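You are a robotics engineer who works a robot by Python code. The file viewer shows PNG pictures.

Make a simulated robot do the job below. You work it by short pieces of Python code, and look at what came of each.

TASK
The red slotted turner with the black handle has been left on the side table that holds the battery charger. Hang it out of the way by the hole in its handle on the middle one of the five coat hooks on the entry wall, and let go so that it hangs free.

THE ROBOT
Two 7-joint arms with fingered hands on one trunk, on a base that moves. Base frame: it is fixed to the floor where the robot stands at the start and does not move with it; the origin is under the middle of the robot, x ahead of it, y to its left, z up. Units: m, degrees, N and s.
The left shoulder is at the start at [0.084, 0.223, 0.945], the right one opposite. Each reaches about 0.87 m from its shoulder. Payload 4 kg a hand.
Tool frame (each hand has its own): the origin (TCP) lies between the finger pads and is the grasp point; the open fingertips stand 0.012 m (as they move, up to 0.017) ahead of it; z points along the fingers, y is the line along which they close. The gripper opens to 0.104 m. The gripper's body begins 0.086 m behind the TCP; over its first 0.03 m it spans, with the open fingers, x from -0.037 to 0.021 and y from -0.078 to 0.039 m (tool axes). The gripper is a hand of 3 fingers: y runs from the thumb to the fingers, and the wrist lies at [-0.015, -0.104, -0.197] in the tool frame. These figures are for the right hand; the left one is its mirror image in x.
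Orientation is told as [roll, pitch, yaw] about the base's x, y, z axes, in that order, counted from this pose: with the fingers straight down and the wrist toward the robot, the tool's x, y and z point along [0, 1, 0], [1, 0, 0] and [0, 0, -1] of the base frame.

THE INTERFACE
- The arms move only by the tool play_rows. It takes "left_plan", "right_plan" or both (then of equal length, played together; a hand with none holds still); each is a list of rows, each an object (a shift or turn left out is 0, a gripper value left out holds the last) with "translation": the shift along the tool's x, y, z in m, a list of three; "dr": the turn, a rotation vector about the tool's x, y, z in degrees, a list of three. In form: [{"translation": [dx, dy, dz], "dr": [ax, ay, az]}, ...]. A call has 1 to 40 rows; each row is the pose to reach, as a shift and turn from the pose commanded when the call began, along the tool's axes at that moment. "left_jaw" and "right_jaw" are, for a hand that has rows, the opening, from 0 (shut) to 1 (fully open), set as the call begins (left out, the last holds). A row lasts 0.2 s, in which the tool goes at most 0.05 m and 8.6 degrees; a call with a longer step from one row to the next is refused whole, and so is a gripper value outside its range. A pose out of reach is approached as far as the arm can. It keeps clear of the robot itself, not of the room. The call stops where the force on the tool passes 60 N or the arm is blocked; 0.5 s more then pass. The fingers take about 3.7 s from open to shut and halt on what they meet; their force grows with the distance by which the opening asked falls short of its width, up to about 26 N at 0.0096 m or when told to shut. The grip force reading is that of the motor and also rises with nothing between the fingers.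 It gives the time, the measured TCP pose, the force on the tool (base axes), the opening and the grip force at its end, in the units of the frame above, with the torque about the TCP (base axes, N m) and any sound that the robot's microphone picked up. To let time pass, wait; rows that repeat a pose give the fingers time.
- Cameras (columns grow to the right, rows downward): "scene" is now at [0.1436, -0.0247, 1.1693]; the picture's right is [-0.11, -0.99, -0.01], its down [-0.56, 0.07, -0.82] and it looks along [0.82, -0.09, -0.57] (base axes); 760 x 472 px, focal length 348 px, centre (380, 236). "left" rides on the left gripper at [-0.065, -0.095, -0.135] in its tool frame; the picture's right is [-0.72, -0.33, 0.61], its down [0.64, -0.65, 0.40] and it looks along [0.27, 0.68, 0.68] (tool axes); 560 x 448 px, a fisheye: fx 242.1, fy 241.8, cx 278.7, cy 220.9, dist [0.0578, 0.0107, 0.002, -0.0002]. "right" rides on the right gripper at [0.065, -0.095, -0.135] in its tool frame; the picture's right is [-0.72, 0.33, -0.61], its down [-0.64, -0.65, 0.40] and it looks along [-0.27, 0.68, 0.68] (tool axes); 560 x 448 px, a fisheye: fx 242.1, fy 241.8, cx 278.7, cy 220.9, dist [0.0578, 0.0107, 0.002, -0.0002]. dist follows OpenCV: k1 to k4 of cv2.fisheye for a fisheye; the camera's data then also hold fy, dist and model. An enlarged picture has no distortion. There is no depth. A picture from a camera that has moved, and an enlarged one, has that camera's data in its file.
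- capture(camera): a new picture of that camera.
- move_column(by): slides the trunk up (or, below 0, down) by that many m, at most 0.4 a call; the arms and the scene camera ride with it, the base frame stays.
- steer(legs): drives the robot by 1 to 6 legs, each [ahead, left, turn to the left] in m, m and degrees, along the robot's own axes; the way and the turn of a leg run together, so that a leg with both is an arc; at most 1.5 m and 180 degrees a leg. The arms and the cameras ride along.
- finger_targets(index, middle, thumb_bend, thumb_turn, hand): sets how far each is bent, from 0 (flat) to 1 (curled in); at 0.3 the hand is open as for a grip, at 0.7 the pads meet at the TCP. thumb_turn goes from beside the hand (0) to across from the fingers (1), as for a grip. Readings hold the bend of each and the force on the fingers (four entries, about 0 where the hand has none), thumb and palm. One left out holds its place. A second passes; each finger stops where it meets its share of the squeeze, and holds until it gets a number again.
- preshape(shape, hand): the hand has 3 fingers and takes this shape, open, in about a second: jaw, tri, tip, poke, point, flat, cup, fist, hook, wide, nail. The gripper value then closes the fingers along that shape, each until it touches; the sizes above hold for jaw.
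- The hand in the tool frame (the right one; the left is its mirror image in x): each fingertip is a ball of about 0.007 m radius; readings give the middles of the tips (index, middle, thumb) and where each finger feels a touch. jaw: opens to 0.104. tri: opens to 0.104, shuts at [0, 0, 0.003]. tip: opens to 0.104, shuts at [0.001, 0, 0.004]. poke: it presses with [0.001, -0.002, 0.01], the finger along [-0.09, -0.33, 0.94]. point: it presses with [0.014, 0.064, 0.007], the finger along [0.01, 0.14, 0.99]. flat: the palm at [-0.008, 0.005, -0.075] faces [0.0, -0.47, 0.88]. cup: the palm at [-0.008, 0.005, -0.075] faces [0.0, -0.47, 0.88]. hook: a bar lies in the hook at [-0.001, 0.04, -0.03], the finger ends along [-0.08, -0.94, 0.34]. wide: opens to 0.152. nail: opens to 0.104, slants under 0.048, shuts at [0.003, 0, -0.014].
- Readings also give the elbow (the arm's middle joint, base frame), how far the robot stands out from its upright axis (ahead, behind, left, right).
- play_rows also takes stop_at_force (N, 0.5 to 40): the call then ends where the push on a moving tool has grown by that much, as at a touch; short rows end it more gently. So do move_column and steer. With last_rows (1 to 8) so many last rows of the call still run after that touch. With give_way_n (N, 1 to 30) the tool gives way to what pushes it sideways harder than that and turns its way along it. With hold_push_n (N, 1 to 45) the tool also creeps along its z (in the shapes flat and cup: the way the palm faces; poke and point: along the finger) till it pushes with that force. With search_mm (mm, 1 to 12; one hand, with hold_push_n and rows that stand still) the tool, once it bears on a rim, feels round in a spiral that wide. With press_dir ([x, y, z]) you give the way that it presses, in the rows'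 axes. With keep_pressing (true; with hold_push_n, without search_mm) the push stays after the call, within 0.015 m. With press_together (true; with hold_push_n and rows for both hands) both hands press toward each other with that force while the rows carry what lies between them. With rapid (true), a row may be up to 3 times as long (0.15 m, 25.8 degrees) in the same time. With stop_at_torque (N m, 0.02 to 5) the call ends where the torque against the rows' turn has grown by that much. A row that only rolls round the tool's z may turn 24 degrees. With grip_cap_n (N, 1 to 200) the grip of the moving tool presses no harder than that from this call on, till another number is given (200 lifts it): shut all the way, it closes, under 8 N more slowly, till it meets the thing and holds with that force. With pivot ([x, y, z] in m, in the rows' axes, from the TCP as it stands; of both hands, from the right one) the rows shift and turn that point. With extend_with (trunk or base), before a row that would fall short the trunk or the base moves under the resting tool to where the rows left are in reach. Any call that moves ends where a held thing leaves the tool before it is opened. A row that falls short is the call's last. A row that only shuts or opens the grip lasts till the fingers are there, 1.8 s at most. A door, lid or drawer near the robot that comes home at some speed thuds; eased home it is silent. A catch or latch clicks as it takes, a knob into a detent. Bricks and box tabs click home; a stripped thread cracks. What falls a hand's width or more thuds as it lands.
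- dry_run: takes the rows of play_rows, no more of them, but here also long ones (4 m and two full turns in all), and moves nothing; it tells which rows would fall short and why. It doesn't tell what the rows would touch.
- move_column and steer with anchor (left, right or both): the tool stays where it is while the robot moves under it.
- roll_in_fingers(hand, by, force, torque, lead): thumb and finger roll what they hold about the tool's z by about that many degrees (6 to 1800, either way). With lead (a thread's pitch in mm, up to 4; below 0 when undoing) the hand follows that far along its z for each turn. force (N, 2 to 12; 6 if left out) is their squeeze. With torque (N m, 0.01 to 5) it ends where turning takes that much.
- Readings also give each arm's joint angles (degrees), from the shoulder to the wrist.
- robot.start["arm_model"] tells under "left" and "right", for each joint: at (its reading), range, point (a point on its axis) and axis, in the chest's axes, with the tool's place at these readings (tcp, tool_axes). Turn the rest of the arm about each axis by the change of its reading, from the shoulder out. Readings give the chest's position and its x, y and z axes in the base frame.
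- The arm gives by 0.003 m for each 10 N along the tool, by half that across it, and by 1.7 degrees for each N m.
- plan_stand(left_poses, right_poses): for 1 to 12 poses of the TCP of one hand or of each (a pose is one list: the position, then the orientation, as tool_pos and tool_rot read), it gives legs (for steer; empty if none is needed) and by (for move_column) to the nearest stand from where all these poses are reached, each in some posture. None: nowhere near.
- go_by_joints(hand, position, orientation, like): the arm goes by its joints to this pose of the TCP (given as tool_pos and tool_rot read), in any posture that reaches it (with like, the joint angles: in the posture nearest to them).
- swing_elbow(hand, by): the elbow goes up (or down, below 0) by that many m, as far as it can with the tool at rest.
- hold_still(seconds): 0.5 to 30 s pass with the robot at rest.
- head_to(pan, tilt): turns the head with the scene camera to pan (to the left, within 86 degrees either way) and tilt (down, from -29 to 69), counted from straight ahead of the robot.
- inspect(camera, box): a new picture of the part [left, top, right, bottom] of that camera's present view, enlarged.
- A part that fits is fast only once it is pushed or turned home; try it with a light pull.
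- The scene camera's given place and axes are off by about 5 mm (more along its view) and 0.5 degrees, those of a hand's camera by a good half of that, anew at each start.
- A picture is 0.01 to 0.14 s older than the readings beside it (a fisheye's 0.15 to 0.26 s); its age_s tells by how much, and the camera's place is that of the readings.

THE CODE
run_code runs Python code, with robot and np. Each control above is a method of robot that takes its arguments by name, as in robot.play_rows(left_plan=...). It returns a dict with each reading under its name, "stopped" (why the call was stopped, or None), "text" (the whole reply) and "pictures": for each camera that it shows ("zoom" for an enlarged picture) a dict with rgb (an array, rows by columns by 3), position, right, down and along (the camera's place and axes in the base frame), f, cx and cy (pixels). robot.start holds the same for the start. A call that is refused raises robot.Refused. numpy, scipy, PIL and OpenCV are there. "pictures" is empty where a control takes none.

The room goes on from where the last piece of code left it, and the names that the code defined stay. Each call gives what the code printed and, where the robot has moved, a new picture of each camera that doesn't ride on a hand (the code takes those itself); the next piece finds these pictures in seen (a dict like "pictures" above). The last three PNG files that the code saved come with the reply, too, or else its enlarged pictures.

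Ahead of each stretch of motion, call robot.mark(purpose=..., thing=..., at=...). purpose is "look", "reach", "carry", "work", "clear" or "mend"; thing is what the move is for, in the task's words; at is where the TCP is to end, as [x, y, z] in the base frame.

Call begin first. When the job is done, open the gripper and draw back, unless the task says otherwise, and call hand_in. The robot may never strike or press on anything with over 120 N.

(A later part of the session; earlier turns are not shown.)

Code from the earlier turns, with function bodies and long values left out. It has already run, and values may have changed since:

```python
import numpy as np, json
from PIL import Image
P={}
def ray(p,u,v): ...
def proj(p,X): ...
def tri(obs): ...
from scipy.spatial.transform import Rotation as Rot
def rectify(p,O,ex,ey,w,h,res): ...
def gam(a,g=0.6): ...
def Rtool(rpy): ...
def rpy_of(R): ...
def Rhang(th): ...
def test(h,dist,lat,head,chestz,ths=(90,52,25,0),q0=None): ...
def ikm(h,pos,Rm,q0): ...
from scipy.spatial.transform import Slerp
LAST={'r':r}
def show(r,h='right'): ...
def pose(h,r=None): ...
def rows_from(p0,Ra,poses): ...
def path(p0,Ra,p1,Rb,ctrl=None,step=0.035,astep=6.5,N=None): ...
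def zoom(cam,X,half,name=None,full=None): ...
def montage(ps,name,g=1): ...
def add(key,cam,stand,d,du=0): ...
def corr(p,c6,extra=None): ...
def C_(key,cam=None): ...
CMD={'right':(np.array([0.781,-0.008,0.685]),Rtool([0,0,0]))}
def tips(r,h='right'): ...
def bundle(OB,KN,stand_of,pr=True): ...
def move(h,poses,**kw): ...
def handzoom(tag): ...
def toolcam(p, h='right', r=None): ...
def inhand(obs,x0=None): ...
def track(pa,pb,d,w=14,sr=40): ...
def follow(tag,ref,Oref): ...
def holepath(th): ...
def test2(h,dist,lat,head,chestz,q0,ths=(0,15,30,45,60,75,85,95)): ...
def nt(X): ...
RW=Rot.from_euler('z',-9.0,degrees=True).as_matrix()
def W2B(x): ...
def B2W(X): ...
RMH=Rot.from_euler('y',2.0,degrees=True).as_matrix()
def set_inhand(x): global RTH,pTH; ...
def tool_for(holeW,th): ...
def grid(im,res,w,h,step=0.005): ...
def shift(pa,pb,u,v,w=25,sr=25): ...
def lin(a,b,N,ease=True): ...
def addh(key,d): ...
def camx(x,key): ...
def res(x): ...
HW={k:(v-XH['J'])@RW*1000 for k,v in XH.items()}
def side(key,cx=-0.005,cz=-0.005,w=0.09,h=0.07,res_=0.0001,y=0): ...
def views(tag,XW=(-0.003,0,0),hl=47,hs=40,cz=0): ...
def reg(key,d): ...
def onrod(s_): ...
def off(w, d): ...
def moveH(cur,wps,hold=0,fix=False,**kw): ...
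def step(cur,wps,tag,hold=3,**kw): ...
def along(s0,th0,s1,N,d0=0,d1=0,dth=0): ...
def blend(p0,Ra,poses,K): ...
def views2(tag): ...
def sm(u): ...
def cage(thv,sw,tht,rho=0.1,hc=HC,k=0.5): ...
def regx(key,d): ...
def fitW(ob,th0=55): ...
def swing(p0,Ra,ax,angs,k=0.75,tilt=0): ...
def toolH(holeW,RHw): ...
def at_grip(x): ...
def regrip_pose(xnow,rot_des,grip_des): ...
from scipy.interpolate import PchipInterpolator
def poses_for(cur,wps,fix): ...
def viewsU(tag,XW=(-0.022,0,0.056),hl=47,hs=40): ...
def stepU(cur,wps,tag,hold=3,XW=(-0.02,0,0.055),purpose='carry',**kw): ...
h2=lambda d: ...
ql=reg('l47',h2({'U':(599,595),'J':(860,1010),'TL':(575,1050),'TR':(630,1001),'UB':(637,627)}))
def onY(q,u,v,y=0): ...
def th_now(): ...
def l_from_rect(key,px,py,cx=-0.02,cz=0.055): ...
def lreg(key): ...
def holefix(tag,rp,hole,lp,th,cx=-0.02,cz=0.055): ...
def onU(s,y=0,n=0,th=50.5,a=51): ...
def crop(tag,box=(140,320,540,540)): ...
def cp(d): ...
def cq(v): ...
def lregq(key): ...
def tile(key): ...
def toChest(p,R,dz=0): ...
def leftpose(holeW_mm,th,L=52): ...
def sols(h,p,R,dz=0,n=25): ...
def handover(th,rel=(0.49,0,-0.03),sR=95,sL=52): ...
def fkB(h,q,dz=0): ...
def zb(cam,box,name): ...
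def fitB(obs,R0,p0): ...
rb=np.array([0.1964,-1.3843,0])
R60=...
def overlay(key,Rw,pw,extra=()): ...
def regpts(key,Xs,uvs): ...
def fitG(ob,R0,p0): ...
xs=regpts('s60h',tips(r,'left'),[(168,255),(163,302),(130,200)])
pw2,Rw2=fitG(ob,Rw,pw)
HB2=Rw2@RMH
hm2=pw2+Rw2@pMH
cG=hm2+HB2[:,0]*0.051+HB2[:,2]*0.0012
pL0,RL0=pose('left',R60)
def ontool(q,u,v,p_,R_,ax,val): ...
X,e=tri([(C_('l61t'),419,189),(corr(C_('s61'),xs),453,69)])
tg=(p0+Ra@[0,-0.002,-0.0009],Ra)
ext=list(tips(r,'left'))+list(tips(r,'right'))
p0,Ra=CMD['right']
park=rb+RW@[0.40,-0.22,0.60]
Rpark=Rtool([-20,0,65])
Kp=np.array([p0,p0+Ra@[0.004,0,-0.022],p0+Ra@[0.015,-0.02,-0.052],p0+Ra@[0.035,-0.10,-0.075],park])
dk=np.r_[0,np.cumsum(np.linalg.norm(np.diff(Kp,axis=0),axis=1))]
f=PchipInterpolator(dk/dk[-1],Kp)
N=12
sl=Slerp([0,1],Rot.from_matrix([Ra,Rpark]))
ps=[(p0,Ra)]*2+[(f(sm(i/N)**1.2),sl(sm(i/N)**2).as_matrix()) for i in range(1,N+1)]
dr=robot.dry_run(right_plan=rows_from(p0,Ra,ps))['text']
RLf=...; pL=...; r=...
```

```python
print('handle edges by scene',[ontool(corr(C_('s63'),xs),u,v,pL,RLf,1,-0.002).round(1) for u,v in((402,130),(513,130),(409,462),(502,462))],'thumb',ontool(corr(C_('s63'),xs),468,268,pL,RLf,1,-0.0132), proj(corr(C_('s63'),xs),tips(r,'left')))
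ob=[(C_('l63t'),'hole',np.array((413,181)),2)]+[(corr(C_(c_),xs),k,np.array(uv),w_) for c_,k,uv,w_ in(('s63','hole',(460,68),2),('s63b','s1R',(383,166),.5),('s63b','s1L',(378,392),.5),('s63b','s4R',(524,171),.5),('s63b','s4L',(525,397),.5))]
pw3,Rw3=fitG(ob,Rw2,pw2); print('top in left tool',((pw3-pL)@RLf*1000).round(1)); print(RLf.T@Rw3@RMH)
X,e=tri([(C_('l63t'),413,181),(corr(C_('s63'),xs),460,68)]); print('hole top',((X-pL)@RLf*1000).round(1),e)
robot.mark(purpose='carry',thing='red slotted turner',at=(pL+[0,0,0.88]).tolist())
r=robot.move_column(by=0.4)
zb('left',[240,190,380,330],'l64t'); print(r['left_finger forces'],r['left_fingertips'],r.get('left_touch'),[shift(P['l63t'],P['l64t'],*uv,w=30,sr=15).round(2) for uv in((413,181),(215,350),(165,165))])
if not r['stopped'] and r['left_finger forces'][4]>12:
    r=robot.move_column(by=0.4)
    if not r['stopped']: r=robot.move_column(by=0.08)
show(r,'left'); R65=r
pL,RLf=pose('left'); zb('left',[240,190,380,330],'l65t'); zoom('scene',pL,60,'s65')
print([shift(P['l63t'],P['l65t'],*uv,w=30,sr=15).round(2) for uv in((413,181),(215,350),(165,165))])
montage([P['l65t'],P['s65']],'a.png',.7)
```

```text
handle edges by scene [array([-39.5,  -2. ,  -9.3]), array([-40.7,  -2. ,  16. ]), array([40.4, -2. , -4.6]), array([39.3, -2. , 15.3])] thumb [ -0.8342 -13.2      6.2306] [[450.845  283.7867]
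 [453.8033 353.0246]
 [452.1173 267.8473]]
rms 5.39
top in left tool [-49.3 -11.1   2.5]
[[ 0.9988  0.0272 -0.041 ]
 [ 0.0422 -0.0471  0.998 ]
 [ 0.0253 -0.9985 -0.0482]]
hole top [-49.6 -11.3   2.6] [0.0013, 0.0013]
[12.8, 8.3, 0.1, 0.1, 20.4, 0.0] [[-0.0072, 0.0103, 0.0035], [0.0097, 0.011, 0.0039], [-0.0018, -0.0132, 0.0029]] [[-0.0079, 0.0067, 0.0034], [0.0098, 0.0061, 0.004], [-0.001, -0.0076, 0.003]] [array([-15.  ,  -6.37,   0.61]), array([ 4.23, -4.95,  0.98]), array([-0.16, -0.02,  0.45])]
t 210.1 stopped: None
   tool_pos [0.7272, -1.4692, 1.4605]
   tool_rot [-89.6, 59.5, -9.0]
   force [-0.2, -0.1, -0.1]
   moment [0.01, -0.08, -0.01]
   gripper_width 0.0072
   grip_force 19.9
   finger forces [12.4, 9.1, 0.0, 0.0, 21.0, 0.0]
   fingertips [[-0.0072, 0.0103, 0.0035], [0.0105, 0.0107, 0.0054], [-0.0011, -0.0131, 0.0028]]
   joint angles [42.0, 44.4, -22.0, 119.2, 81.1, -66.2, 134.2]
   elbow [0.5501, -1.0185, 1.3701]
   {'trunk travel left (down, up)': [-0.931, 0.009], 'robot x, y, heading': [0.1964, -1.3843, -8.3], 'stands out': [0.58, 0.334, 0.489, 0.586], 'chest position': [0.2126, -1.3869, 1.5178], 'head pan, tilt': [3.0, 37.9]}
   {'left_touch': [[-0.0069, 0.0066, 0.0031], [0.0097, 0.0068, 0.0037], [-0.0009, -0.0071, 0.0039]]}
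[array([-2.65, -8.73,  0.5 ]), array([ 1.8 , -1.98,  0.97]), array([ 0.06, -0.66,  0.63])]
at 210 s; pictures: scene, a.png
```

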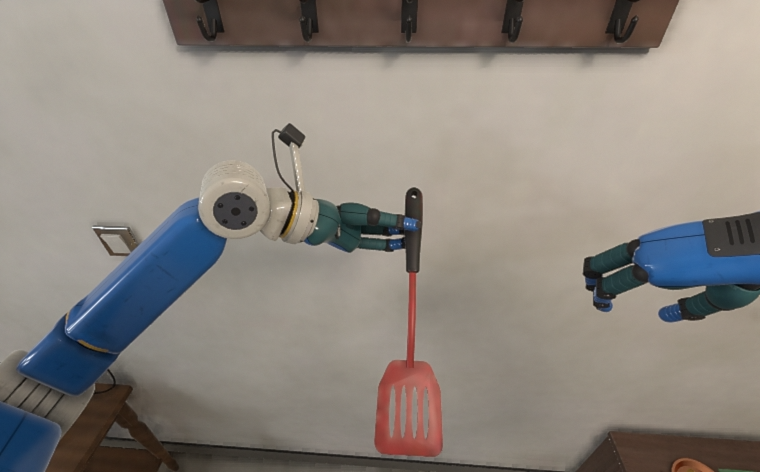

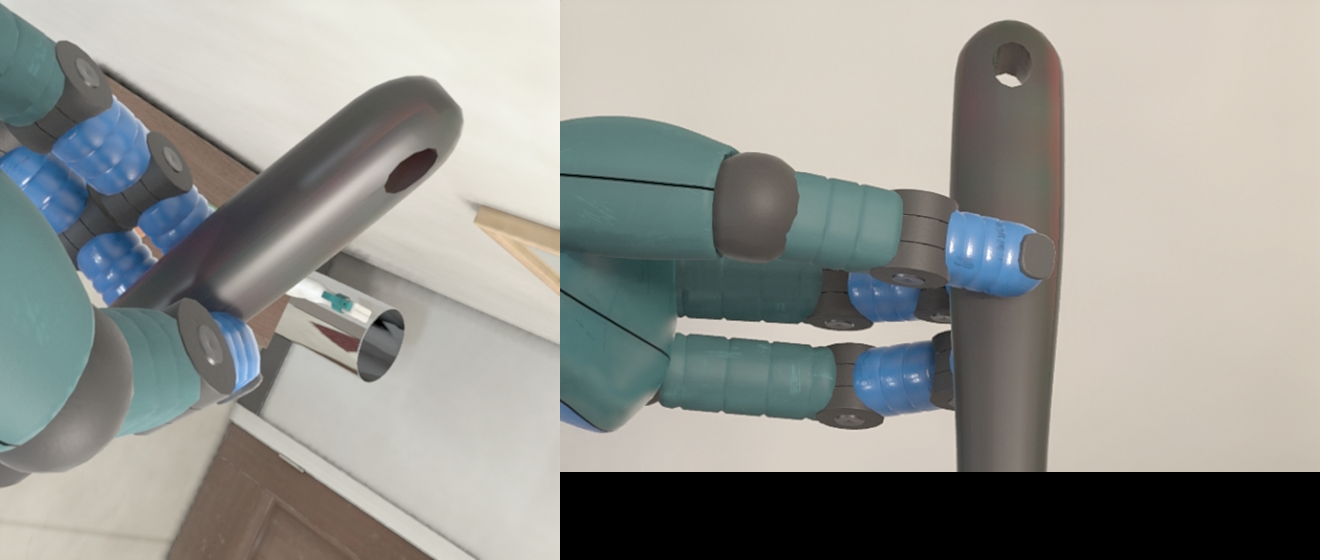

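```python
RTL=np.array([[1,0,0],[0,0,1.],[0,-1,0]])@Rot.from_rotvec(np.radians([-1.5,-1.0,-1.0])).as_matrix(); print(RTL)
pTL=np.array([-0.0502,-0.0035,0.0022])
def tool_forL(hole_mm,th):
    R=RW@Rhang(th)@RTL.T; return W2B(np.array(hole_mm)/1000)-R@pTL,R
def hole_byarm():
    p,R=pose('left'); RH=RW.T@R@RTL; return np.r_[B2W(p+R@pTL)*1000,np.degrees(np.arctan2(-RH[2,2],RH[0,2]))]
def rowsL(cur,wps,hold=0,fix=False):
    _,Ra=pose('left'); p0=W2B(np.array(cur[:3])/1000)-Ra@pTL
    err=Rot.from_matrix(Ra@tool_forL([0,0,0],cur[3])[1].T).as_rotvec(); print('orientation off by',np.degrees(RW.T@err).round(2))
    poses=[]; K=len(wps)
    for i,w in enumerate(wps):
        R=Rot.from_rotvec(err*(1-(i+1)/K if fix else 1)).as_matrix()@tool_forL([0,0,0],w[3])[1]
        poses.append((W2B(np.array(w[:3])/1000)-R@pTL,R))
    return rows_from(p0,Ra,poses+[poses[-1]]*hold)
def viewsL(tag,cz=0.04):
    a=zb('left',[240,190,380,330],'l'+tag+'t'); b=zoom('left',W2B([0,0,cz-0.01]),75,'l'+tag); c=zoom('scene',W2B([-0.02,0,cz]),60,'s'+tag)
    up=lambda p,k:np.asarray(Image.fromarray(np.asarray(p['rgb']).astype(np.uint8)).resize((int(np.asarray(p['rgb']).shape[1]*k),int(np.asarray(p['rgb']).shape[0]*k)),Image.BICUBIC))
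    montage([up(b,2)],'a.png',.7); montage([up(c,2)],'b.png',.7); montage([a],'c.png',.7)
def stepL(cur,wps,tag,hold=3,fix=False,cz=0.04,**kw):
    tgt=wps[-1]
    robot.mark(purpose='carry',thing='red slotted turner',at=tool_forL(tgt[:3],tgt[3])[0].tolist())
    r=robot.play_rows(left_plan=rowsL(cur,list(wps),hold,fix),**kw); show(r,'left'); CMD['left']=pose('left',r)
    p,R=pose('left',r); RH=RW.T@R@RTL; print('hole by arm',hole_byarm().round(1),'asked',np.round(tgt,1))
    if 'left_mean force' in r:
        F=np.array(r['left_mean force'])@RW+[0,0,0.78]; print('contact force in W',F,'in H (x to blade, z along hole)',F@RH,'moment',np.array(r['left_moment'])@RW)
    viewsL(tag,cz); return r
r=robot.head_to(pan=0,tilt=12); LAST['r']=r
cur=hole_byarm(); print(cur)
K=np.array([cur,[-92,-8,-80,56],[-80,-2,25,52],[-62,0,67,50.5],[-39,0,76,50]]); dk=np.r_[0,np.cumsum(np.linalg.norm(np.diff(K[:,:3],axis=0),axis=1)**0.7)]
f=PchipInterpolator(dk/dk[-1],K); wps=[f(sm(i/16)) for i in range(1,17)]
dr=robot.dry_run(left_plan=rowsL(cur,wps+lin(wps[-1],[0,0,27,50],4)+lin([0,0,27,50],[0,0,27,34],3)))['text']; print(dr)
if dr.startswith('every'):
    r=stepL(cur,wps,'66',hold=3,fix=True); R66=r
```

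```text
[[ 0.9997  0.0177 -0.0172]
 [ 0.0177 -0.026   0.9995]
 [ 0.0172 -0.9995 -0.0263]]
[-105.2748  -19.1595 -204.9191   58.5024]
orientation off by [ 0.97 -0.01  1.29]
every row is in reach
left fingertips at the last pose, as now bent (base frame): [[0.86, -1.471, 1.678], [0.851, -1.471, 1.664], [0.838, -1.467, 1.687]]
orientation off by [ 0.97 -0.01  1.29]
t 216.1 stopped: None
   tool_pos [0.7984, -1.4584, 1.7365]
   tool_rot [-91.2, 51.1, -11.4]
   force [0.7, -0.9, -1.0]
   moment [-0.03, -0.02, 0.0]
   gripper_width 0.0072
   grip_force 19.8
   finger forces [12.4, 9.1, 0.1, 0.1, 20.8, 0.0]
   fingertips [[-0.0072, 0.0103, 0.0035], [0.0105, 0.0107, 0.0054], [-0.0011, -0.0131, 0.0028]]
   joint angles [80.3, 43.6, -15.9, 86.7, 94.3, -81.7, 127.7]
   elbow [0.6251, -1.088, 1.5532]
   {"left joints allow a turn about the tool's z of": [200.0, -70.0], 'trunk travel left (down, up)': [-0.931, 0.009], 'robot x, y, heading': [0.1964, -1.3843, -8.4], 'stands out': [0.652, 0.334, 0.434, 0.586], 'chest position': [0.2143, -1.3877, 1.5181], 'head pan, tilt': [-0.1, 12.0]}
   {'left_mean force': [0.11, 0.24, -0.56], 'left_touch': [[-0.0075, 0.007, 0.0028], [0.01, 0.0071, 0.0042], [-0.0014, -0.0071, 0.0032]], "left joints allow a turn about the tool's z of": [200.0, -70.0]}
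hole by arm [-41.2   2.4  77.   50.1] asked [-39.   0.  76.  50.]
contact force in W [0.0711 0.2543 0.22  ] in H (x to blade, z along hole) [-0.1971  0.253  -0.1233] moment [-0.0265 -0.0244  0.    ]
at 216 s; pictures: scene, a.png, b.png, c.png
```

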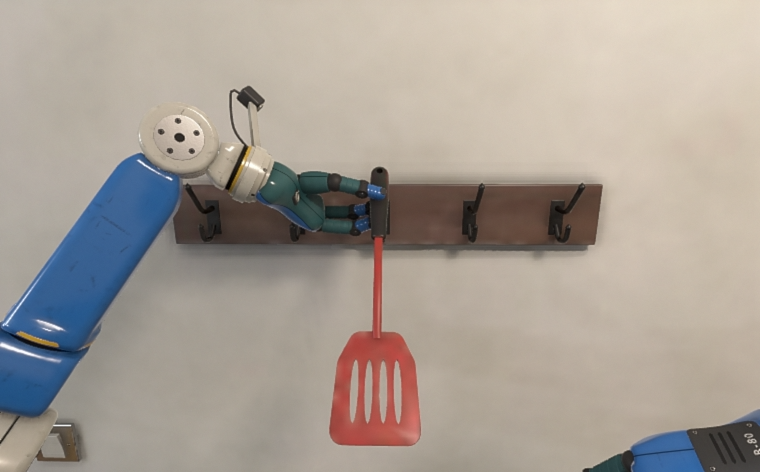

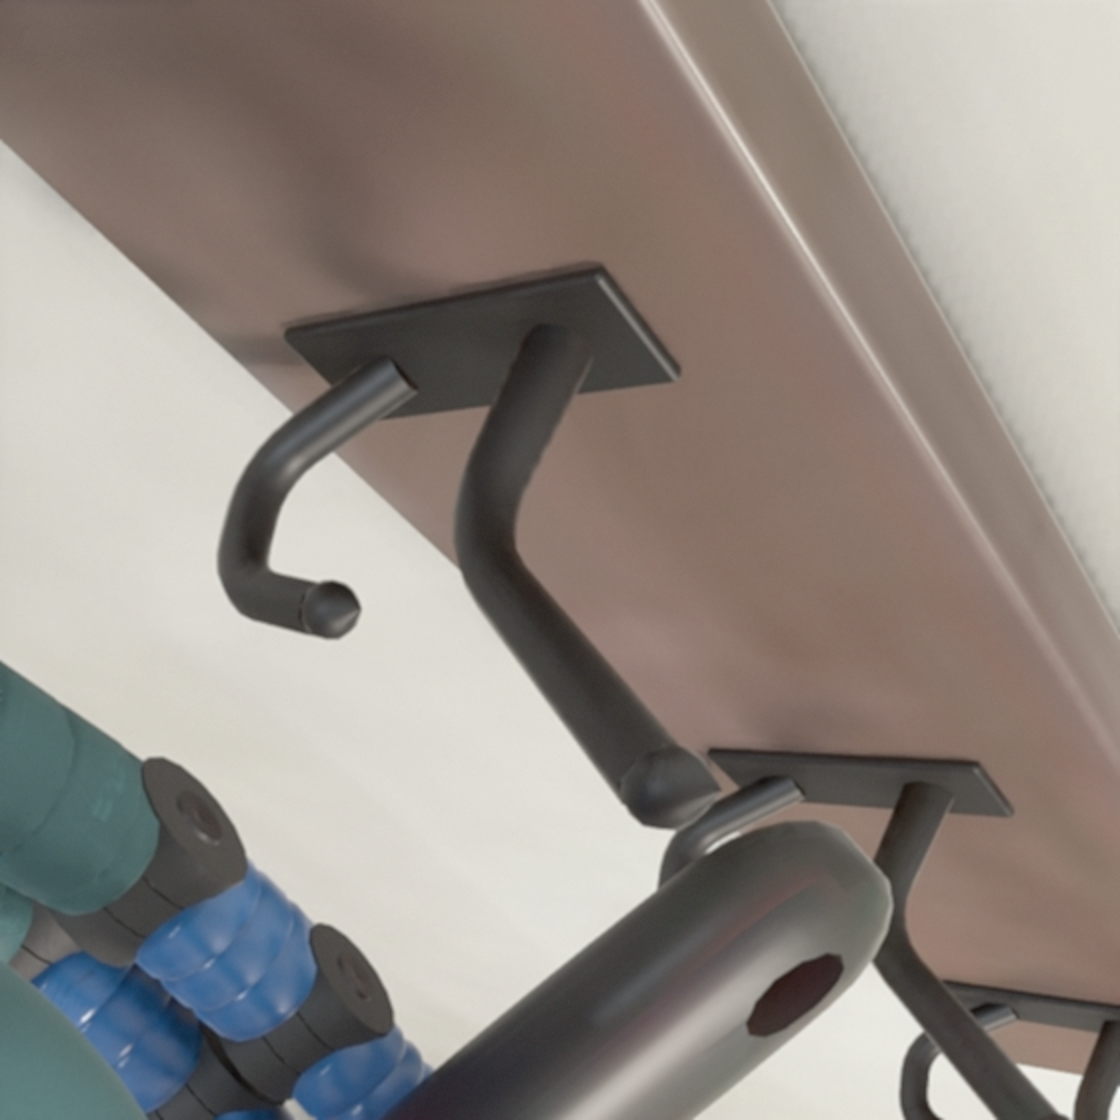

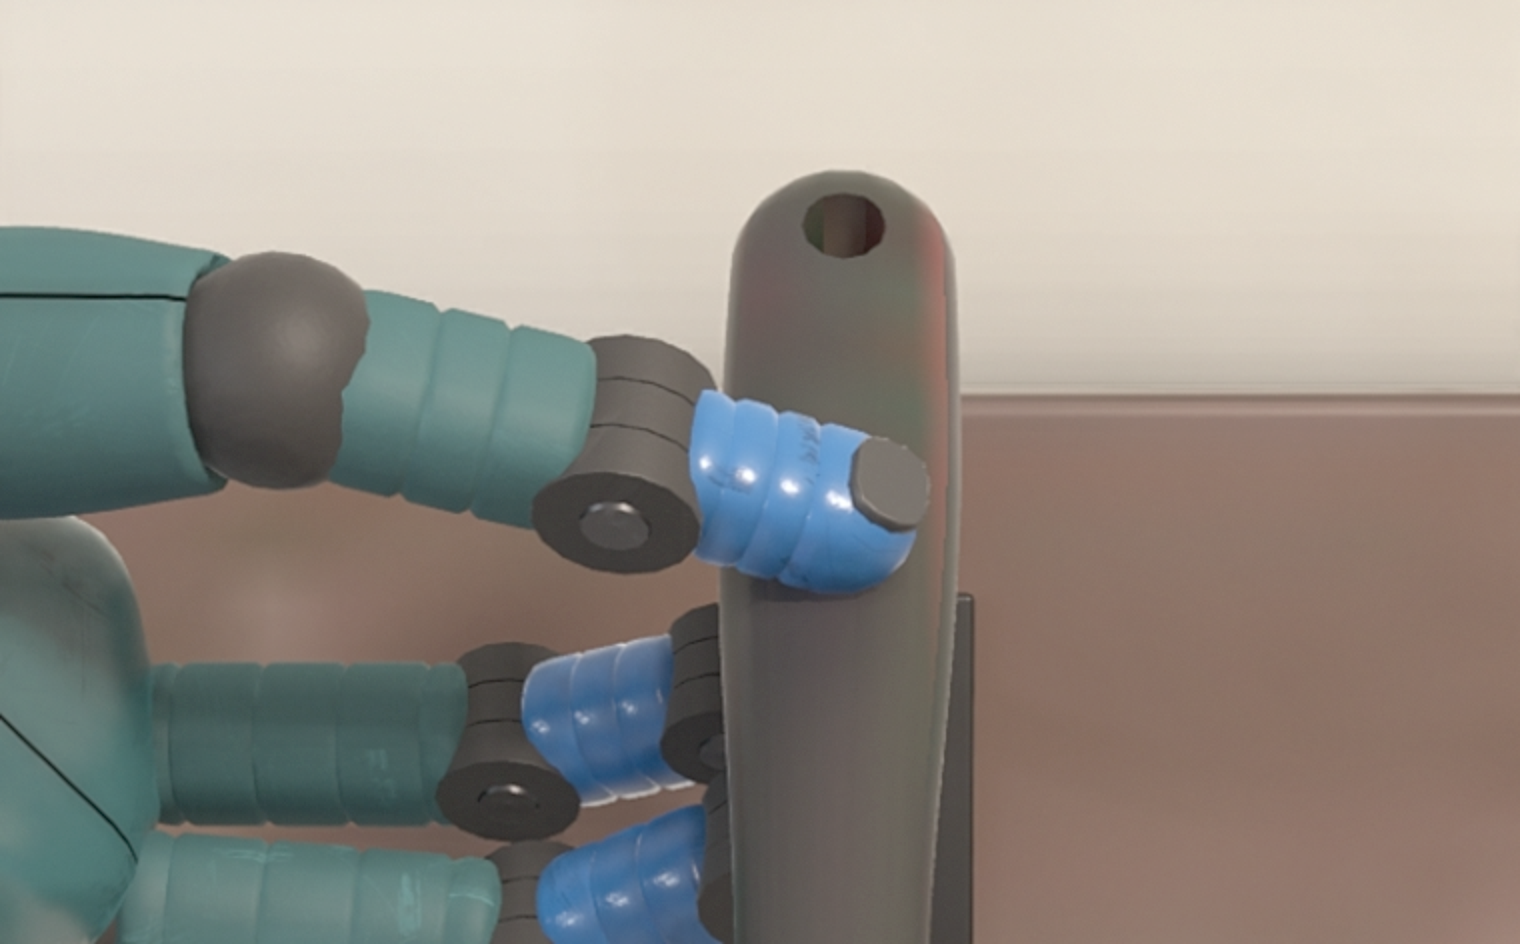

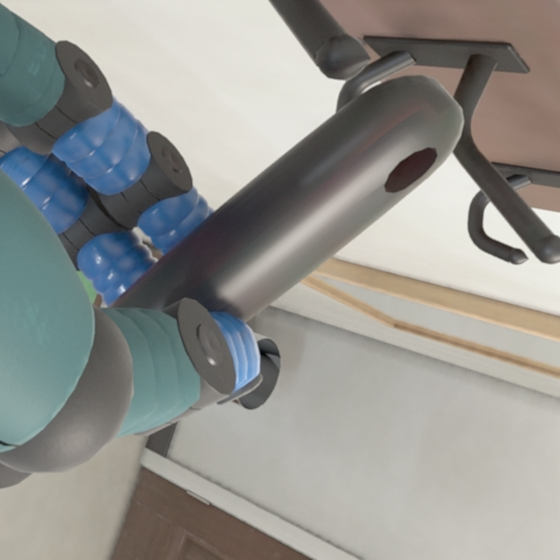

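```python
def holefixL(tag,lp,lh,sp,sh,th):
    q1=reg('l'+tag,h2(lp)); q2=reg('s'+tag,h2(sp))
    print({k:(proj(q1,W2B(HW[k]/1000))*2-v).round(1) for k,v in lp.items()},{k:(proj(q2,W2B(HW[k]/1000))*2-v).round(1) for k,v in sp.items()})
    X,e=tri([(q1,lh[0]/2,lh[1]/2),(q2,sh[0]/2,sh[1]/2)]); top=B2W(X)*1000
    for nm,tp in(('both',top),('left at that Y',onY(q1,lh[0]/2,lh[1]/2,top[1]))):
        mid=tp+6.2*np.array([np.cos(np.radians(th)),0,-np.sin(np.radians(th))]); a=np.radians(51); d=mid-[-23.3,0,56.3]
        print(nm,'top',tp.round(2),e,'mid',mid.round(2),'along',round(d@[np.cos(a),0,-np.sin(a)],2),'perp(up)',round(d@[np.sin(a),0,np.cos(a)],2))
    o,d=ray(q2,sh[0]/2,sh[1]/2); o=B2W(o)*1000; d=RW.T@d; print('scene ray at that X',(o+d*(top[0]-o[0])/d[0]).round(2))
    return mid,q1,q2
m66,q1,q2=holefixL('66',{'BL':(286,333),'TL':(599,272),'TR':(678,378),'J':(360,611),'U':(721,794),'UB':(669,787)},(796,995),{'TR':(974,596)},(844,226),50)
for uv in((641,757),(510,590)): print(onY(q1,uv[0]/2,uv[1]/2))
a=np.radians(51); eA=RW@np.array([np.cos(a),0,-np.sin(a)]); eN=RW@np.array([np.sin(a),0,np.cos(a)])
def axview(q,s=10,y=0): return grid(gam(rectify(q,W2B(np.array(onU(s,y)[:3])/1000),eN,eA,0.06,0.09,0.0001),.7),0.0001,0.06,0.09,0.005)
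montage([axview(q1),axview(ql)],'a.png')
montage([P['s19u'],P['s15']],'b.png',.7)
```

```text
{'BL': array([-1.5,  3.3]), 'TL': array([ 1.6, -1.2]), 'TR': array([ 2.2, -0.7]), 'J': array([ 0.1, -0.7]), 'U': array([-1.6, -1.8]), 'UB': array([-0.7,  1.4])} {'TR': array([-0. ,  0.1])}
both top [-44.9    4.58  80.34] [0.0001, 0.0001] mid [-40.91   4.58  75.59] along -26.07 perp(up) -1.55
left at that Y top [-44.91   4.58  80.48] [0.0001, 0.0001] mid [-40.92   4.58  75.73] along -26.19 perp(up) -1.47
scene ray at that X [-44.9    4.64  80.23]
[-19.3066   0.      51.7747]
[ 2.5993  0.     24.6613]
at 216 s; pictures: a.png, b.png
```

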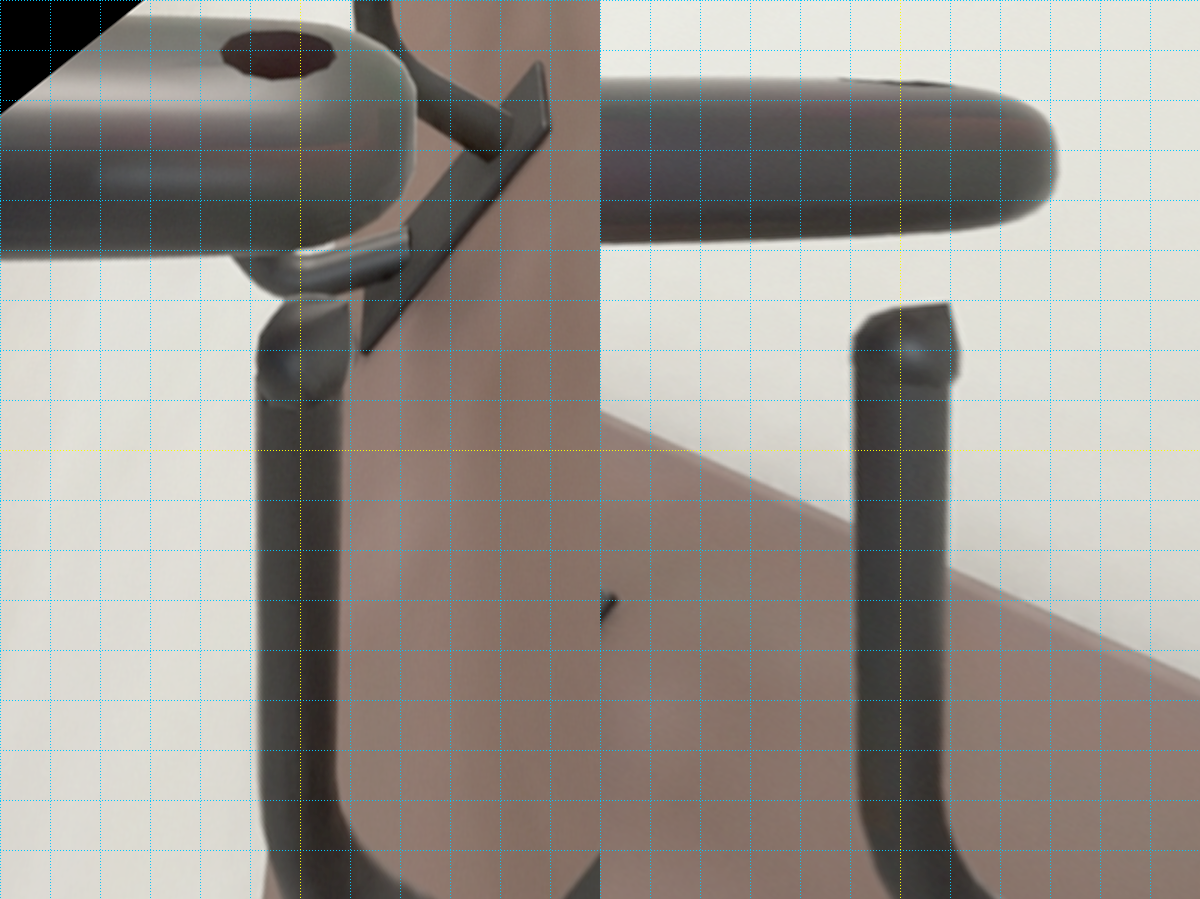

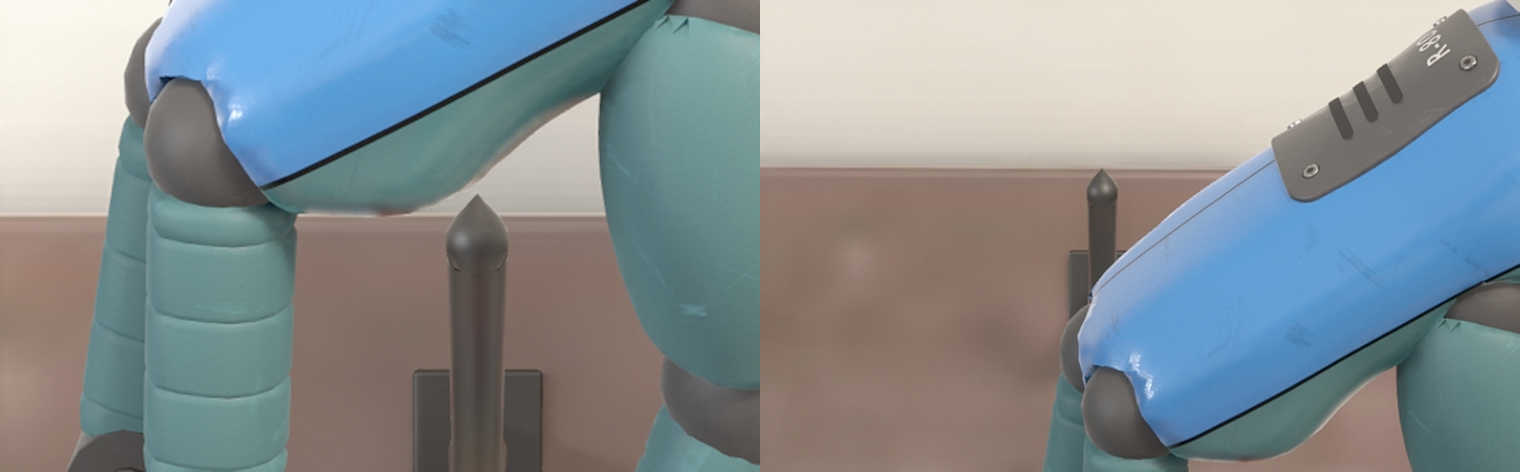

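```python
cur=np.r_[m66,hole_byarm()[3]]
wps=[onU(-23.5,3.4,-1.1,50.2),onU(-19.5,1.8,-0.6,50.3),onU(-15,0.6,-0.2),onU(-11,0,0),onU(-8.5,0,0),onU(-7,0,0)]
r=stepL(cur,wps,'67',hold=3,stop_at_force=2.5); R67=r
```

```text
orientation off by [-0.23  0.    0.26]
t 218.1 stopped: None
   tool_pos [0.8104, -1.4648, 1.7233]
   tool_rot [-91.2, 51.1, -11.4]
   force [0.6, 0.5, -1.9]
   moment [-0.02, -0.06, 0.0]
   gripper_width 0.0072
   grip_force 20.3
   finger forces [12.5, 9.0, 0.0, 0.0, 20.8, 0.0]
   fingertips [[-0.0072, 0.0103, 0.0035], [0.0105, 0.0107, 0.0054], [-0.0011, -0.0131, 0.0028]]
   joint angles [79.5, 42.4, -16.8, 85.0, 93.3, -80.6, 125.7]
   elbow [0.6242, -1.0954, 1.545]
   {"left joints allow a turn about the tool's z of": [190.0, -70.0], 'trunk travel left (down, up)': [-0.931, 0.009], 'robot x, y, heading': [0.1964, -1.3843, -8.4], 'stands out': [0.666, 0.334, 0.428, 0.586], 'chest position': [0.2145, -1.3878, 1.5181], 'head pan, tilt': [-0.1, 12.0]}
   {'left_mean force': [-0.09, -0.15, -0.71], 'left_touch': [[-0.0068, 0.0065, 0.0032], [0.0092, 0.007, 0.0038], [-0.0006, -0.0084, 0.003]], "left joints allow a turn about the tool's z of": [190.0, -70.0]}
hole by arm [-28.3  -2.   63.8  50.1] asked [-27.7   0.   61.7  50.5]
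contact force in W [-0.0654 -0.1622  0.07  ] in H (x to blade, z along hole) [ 0.0063 -0.1622 -0.0956] moment [-0.0104 -0.0624  0.    ]
at 218 s; pictures: scene, a.png, b.png, c.png
```

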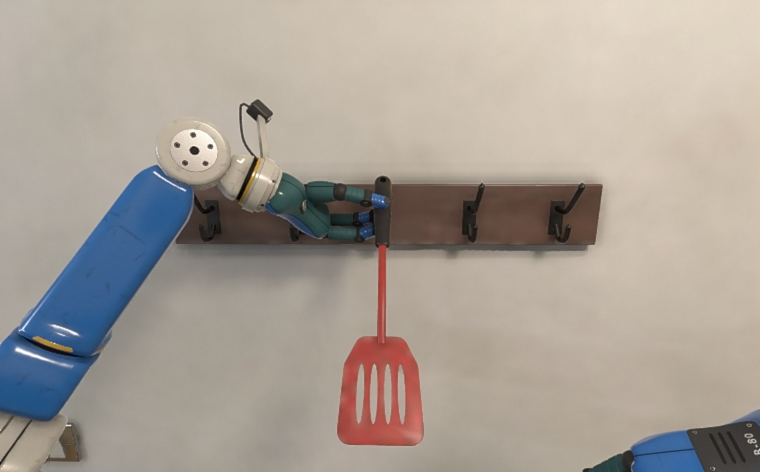

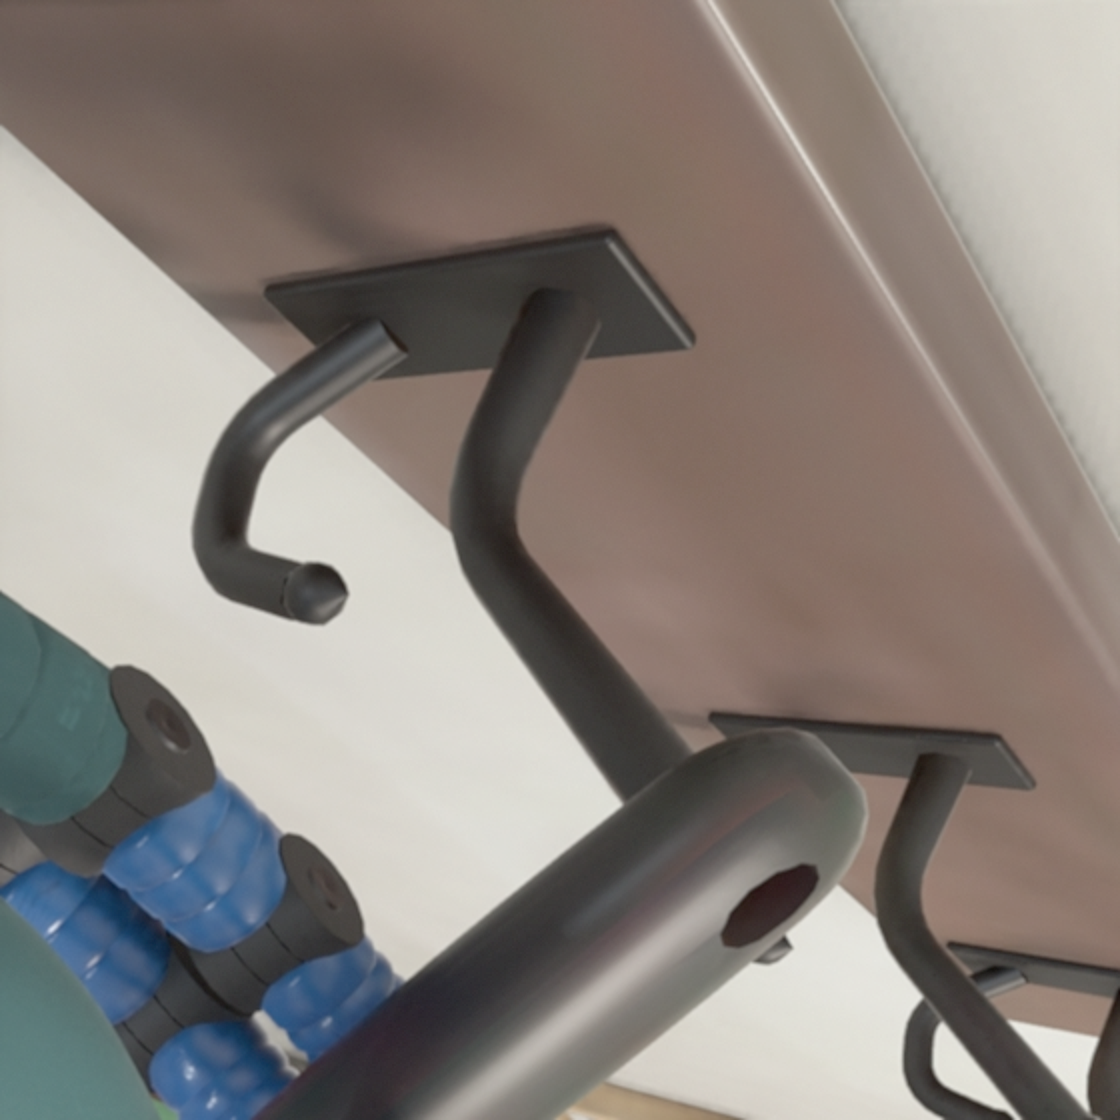

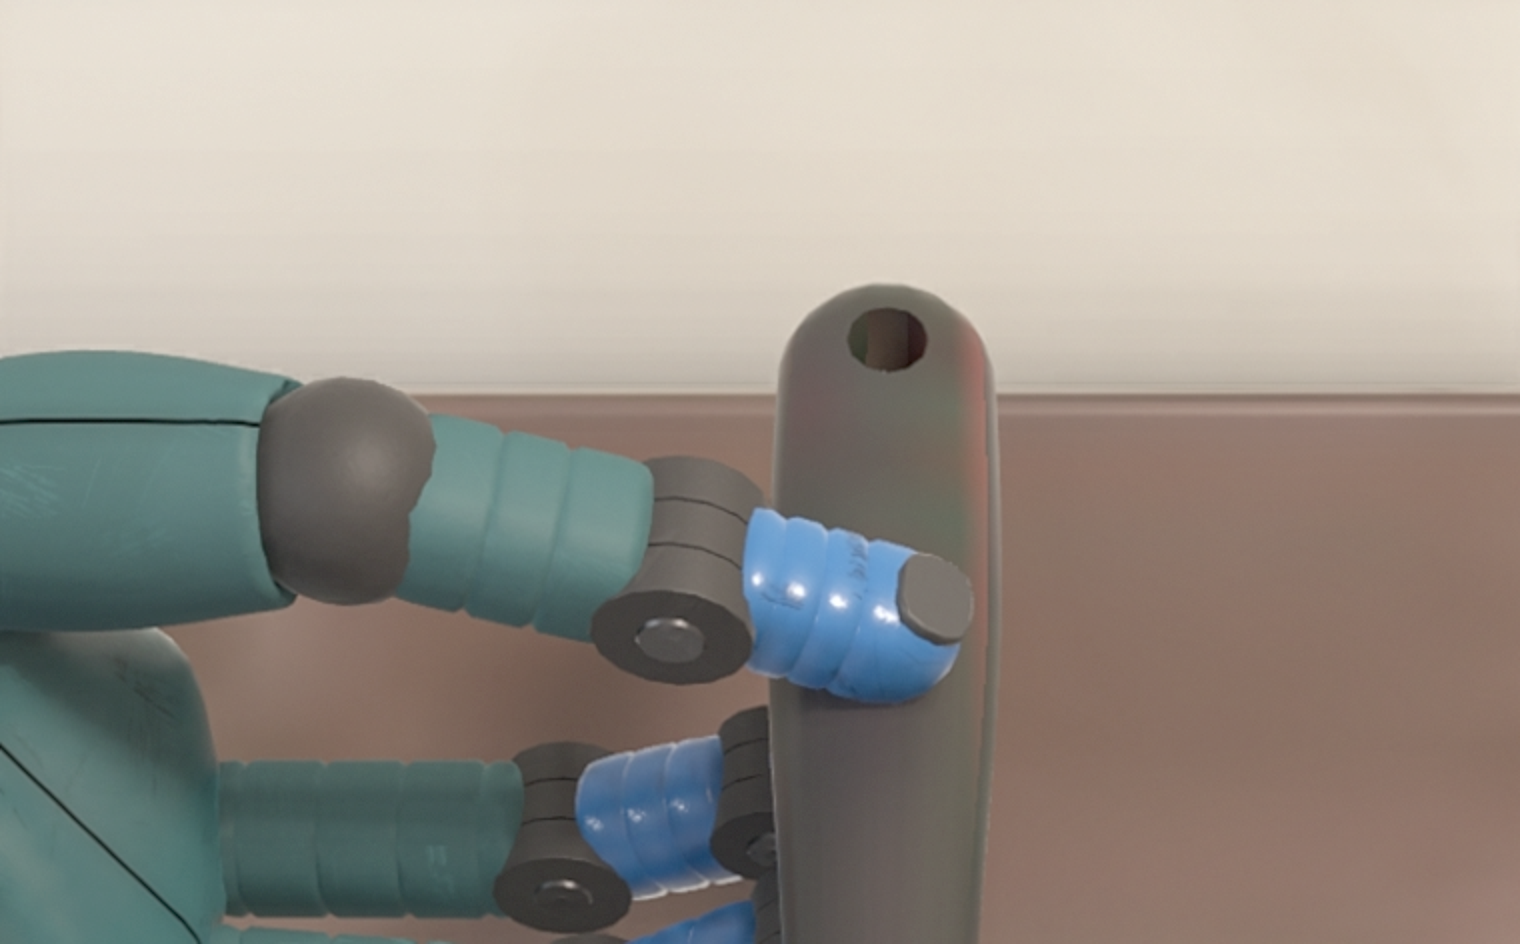

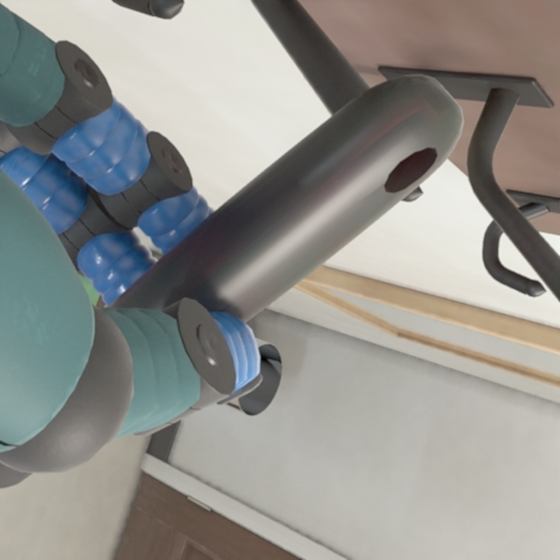

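```python
xsc=regx('s66',h2({'TR':(974,596)}))
def TRpix(tag): return tuple(proj(corr(C_('s'+tag),xsc),W2B(HW['TR']/1000))*2)
print(TRpix('67'))
m67,q1,q2=holefixL('67',{'BL':(265,292),'TL':(611,234),'TR':(694,346),'J':(349,595)},(770,906),{'TR':TRpix('67')},(887.5,339),50)
montage([axview(q1)],'a.png')
zoom('scene',W2B([0.02,-0.14,0.02]),60,'s67ref')
```

```text
(np.float64(973.4967203458922), np.float64(596.0305128536338))
{'BL': array([0.7, 1.9]), 'TL': array([ 0. , -0.1]), 'TR': array([ 0.7, -1.2]), 'J': array([-1.5, -0.5])} {'TR': array([-0. ,  0.1])}
both top [-31.11  -0.15  67.55] [0.0002, 0.0002] mid [-27.13  -0.15  62.81] along -7.47 perp(up) 1.12
left at that Y top [-31.13  -0.15  67.74] [0.0002, 0.0002] mid [-27.14  -0.15  62.99] along -7.62 perp(up) 1.23
scene ray at that X [-31.11  -0.08  67.41]
at 218 s; pictures: a.png
```

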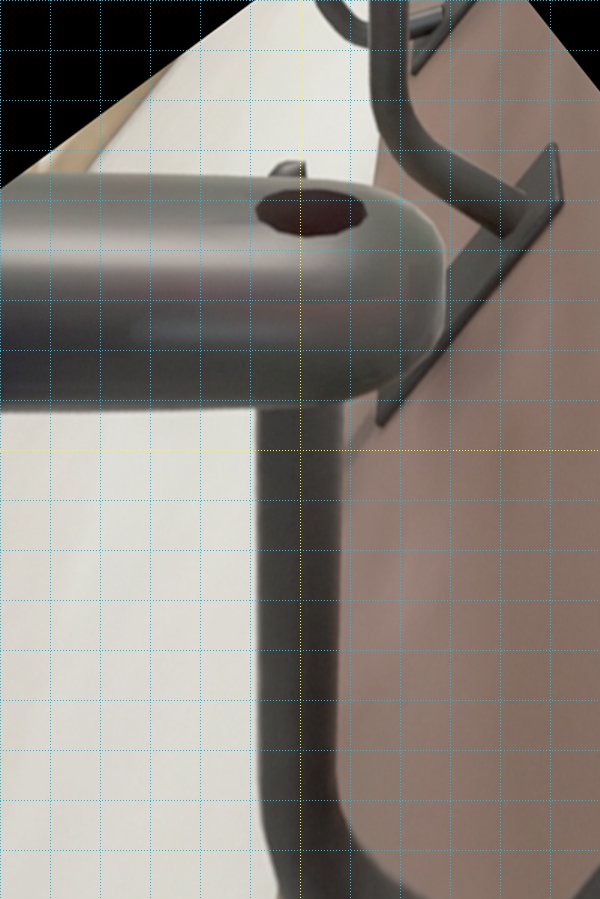

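```python
th=hole_byarm()[3]; cur=np.r_[m67,th]
wps=[onU(-6.5,-0.1,0.2,th),onU(-5,-0.1,-0.3,th)]+[onU(s_,-0.1,-0.35,th) for s_ in(-3.3,-1.8,-0.3,1.2,2.7,4.2,5.5)]
r=stepL(cur,wps,'68',hold=3,stop_at_force=3); R68=r
```

```text
orientation off by [-0.23  0.    0.26]
t 220.7 stopped: None
   tool_pos [0.8176, -1.4652, 1.7108]
   tool_rot [-91.2, 51.1, -11.4]
   force [-0.3, -1.3, -0.4]
   moment [-0.03, -0.09, -0.02]
   gripper_width 0.0072
   grip_force 20.3
   finger forces [12.4, 9.1, 0.0, 0.0, 20.9, 0.0]
   fingertips [[-0.0072, 0.0103, 0.0035], [0.0105, 0.0107, 0.0054], [-0.0011, -0.0131, 0.0028]]
   joint angles [78.3, 42.0, -17.0, 84.8, 92.8, -79.8, 124.4]
   elbow [0.6265, -1.0943, 1.5387]
   {"left joints allow a turn about the tool's z of": [190.0, -60.0], 'trunk travel left (down, up)': [-0.931, 0.009], 'robot x, y, heading': [0.1964, -1.3843, -8.3], 'stands out': [0.674, 0.334, 0.428, 0.586], 'chest position': [0.2146, -1.3877, 1.5181], 'head pan, tilt': [-0.1, 12.0]}
   {'left_mean force': [-0.2, -0.22, -0.43], 'left_touch': [[-0.007, 0.0065, 0.0032], [0.0099, 0.007, 0.0035], [-0.0015, -0.0081, 0.0025]], "left joints allow a turn about the tool's z of": [190.0, -60.0]}
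hole by arm [-21.1  -1.3  51.3  50.1] asked [-20.1  -0.1  51.8  50.1]
contact force in W [-0.1631 -0.2486  0.35  ] in H (x to blade, z along hole) [-0.0977 -0.2492 -0.3731] moment [-0.0156 -0.0936 -0.02  ]
at 221 s; pictures: scene, a.png, b.png, c.png
```

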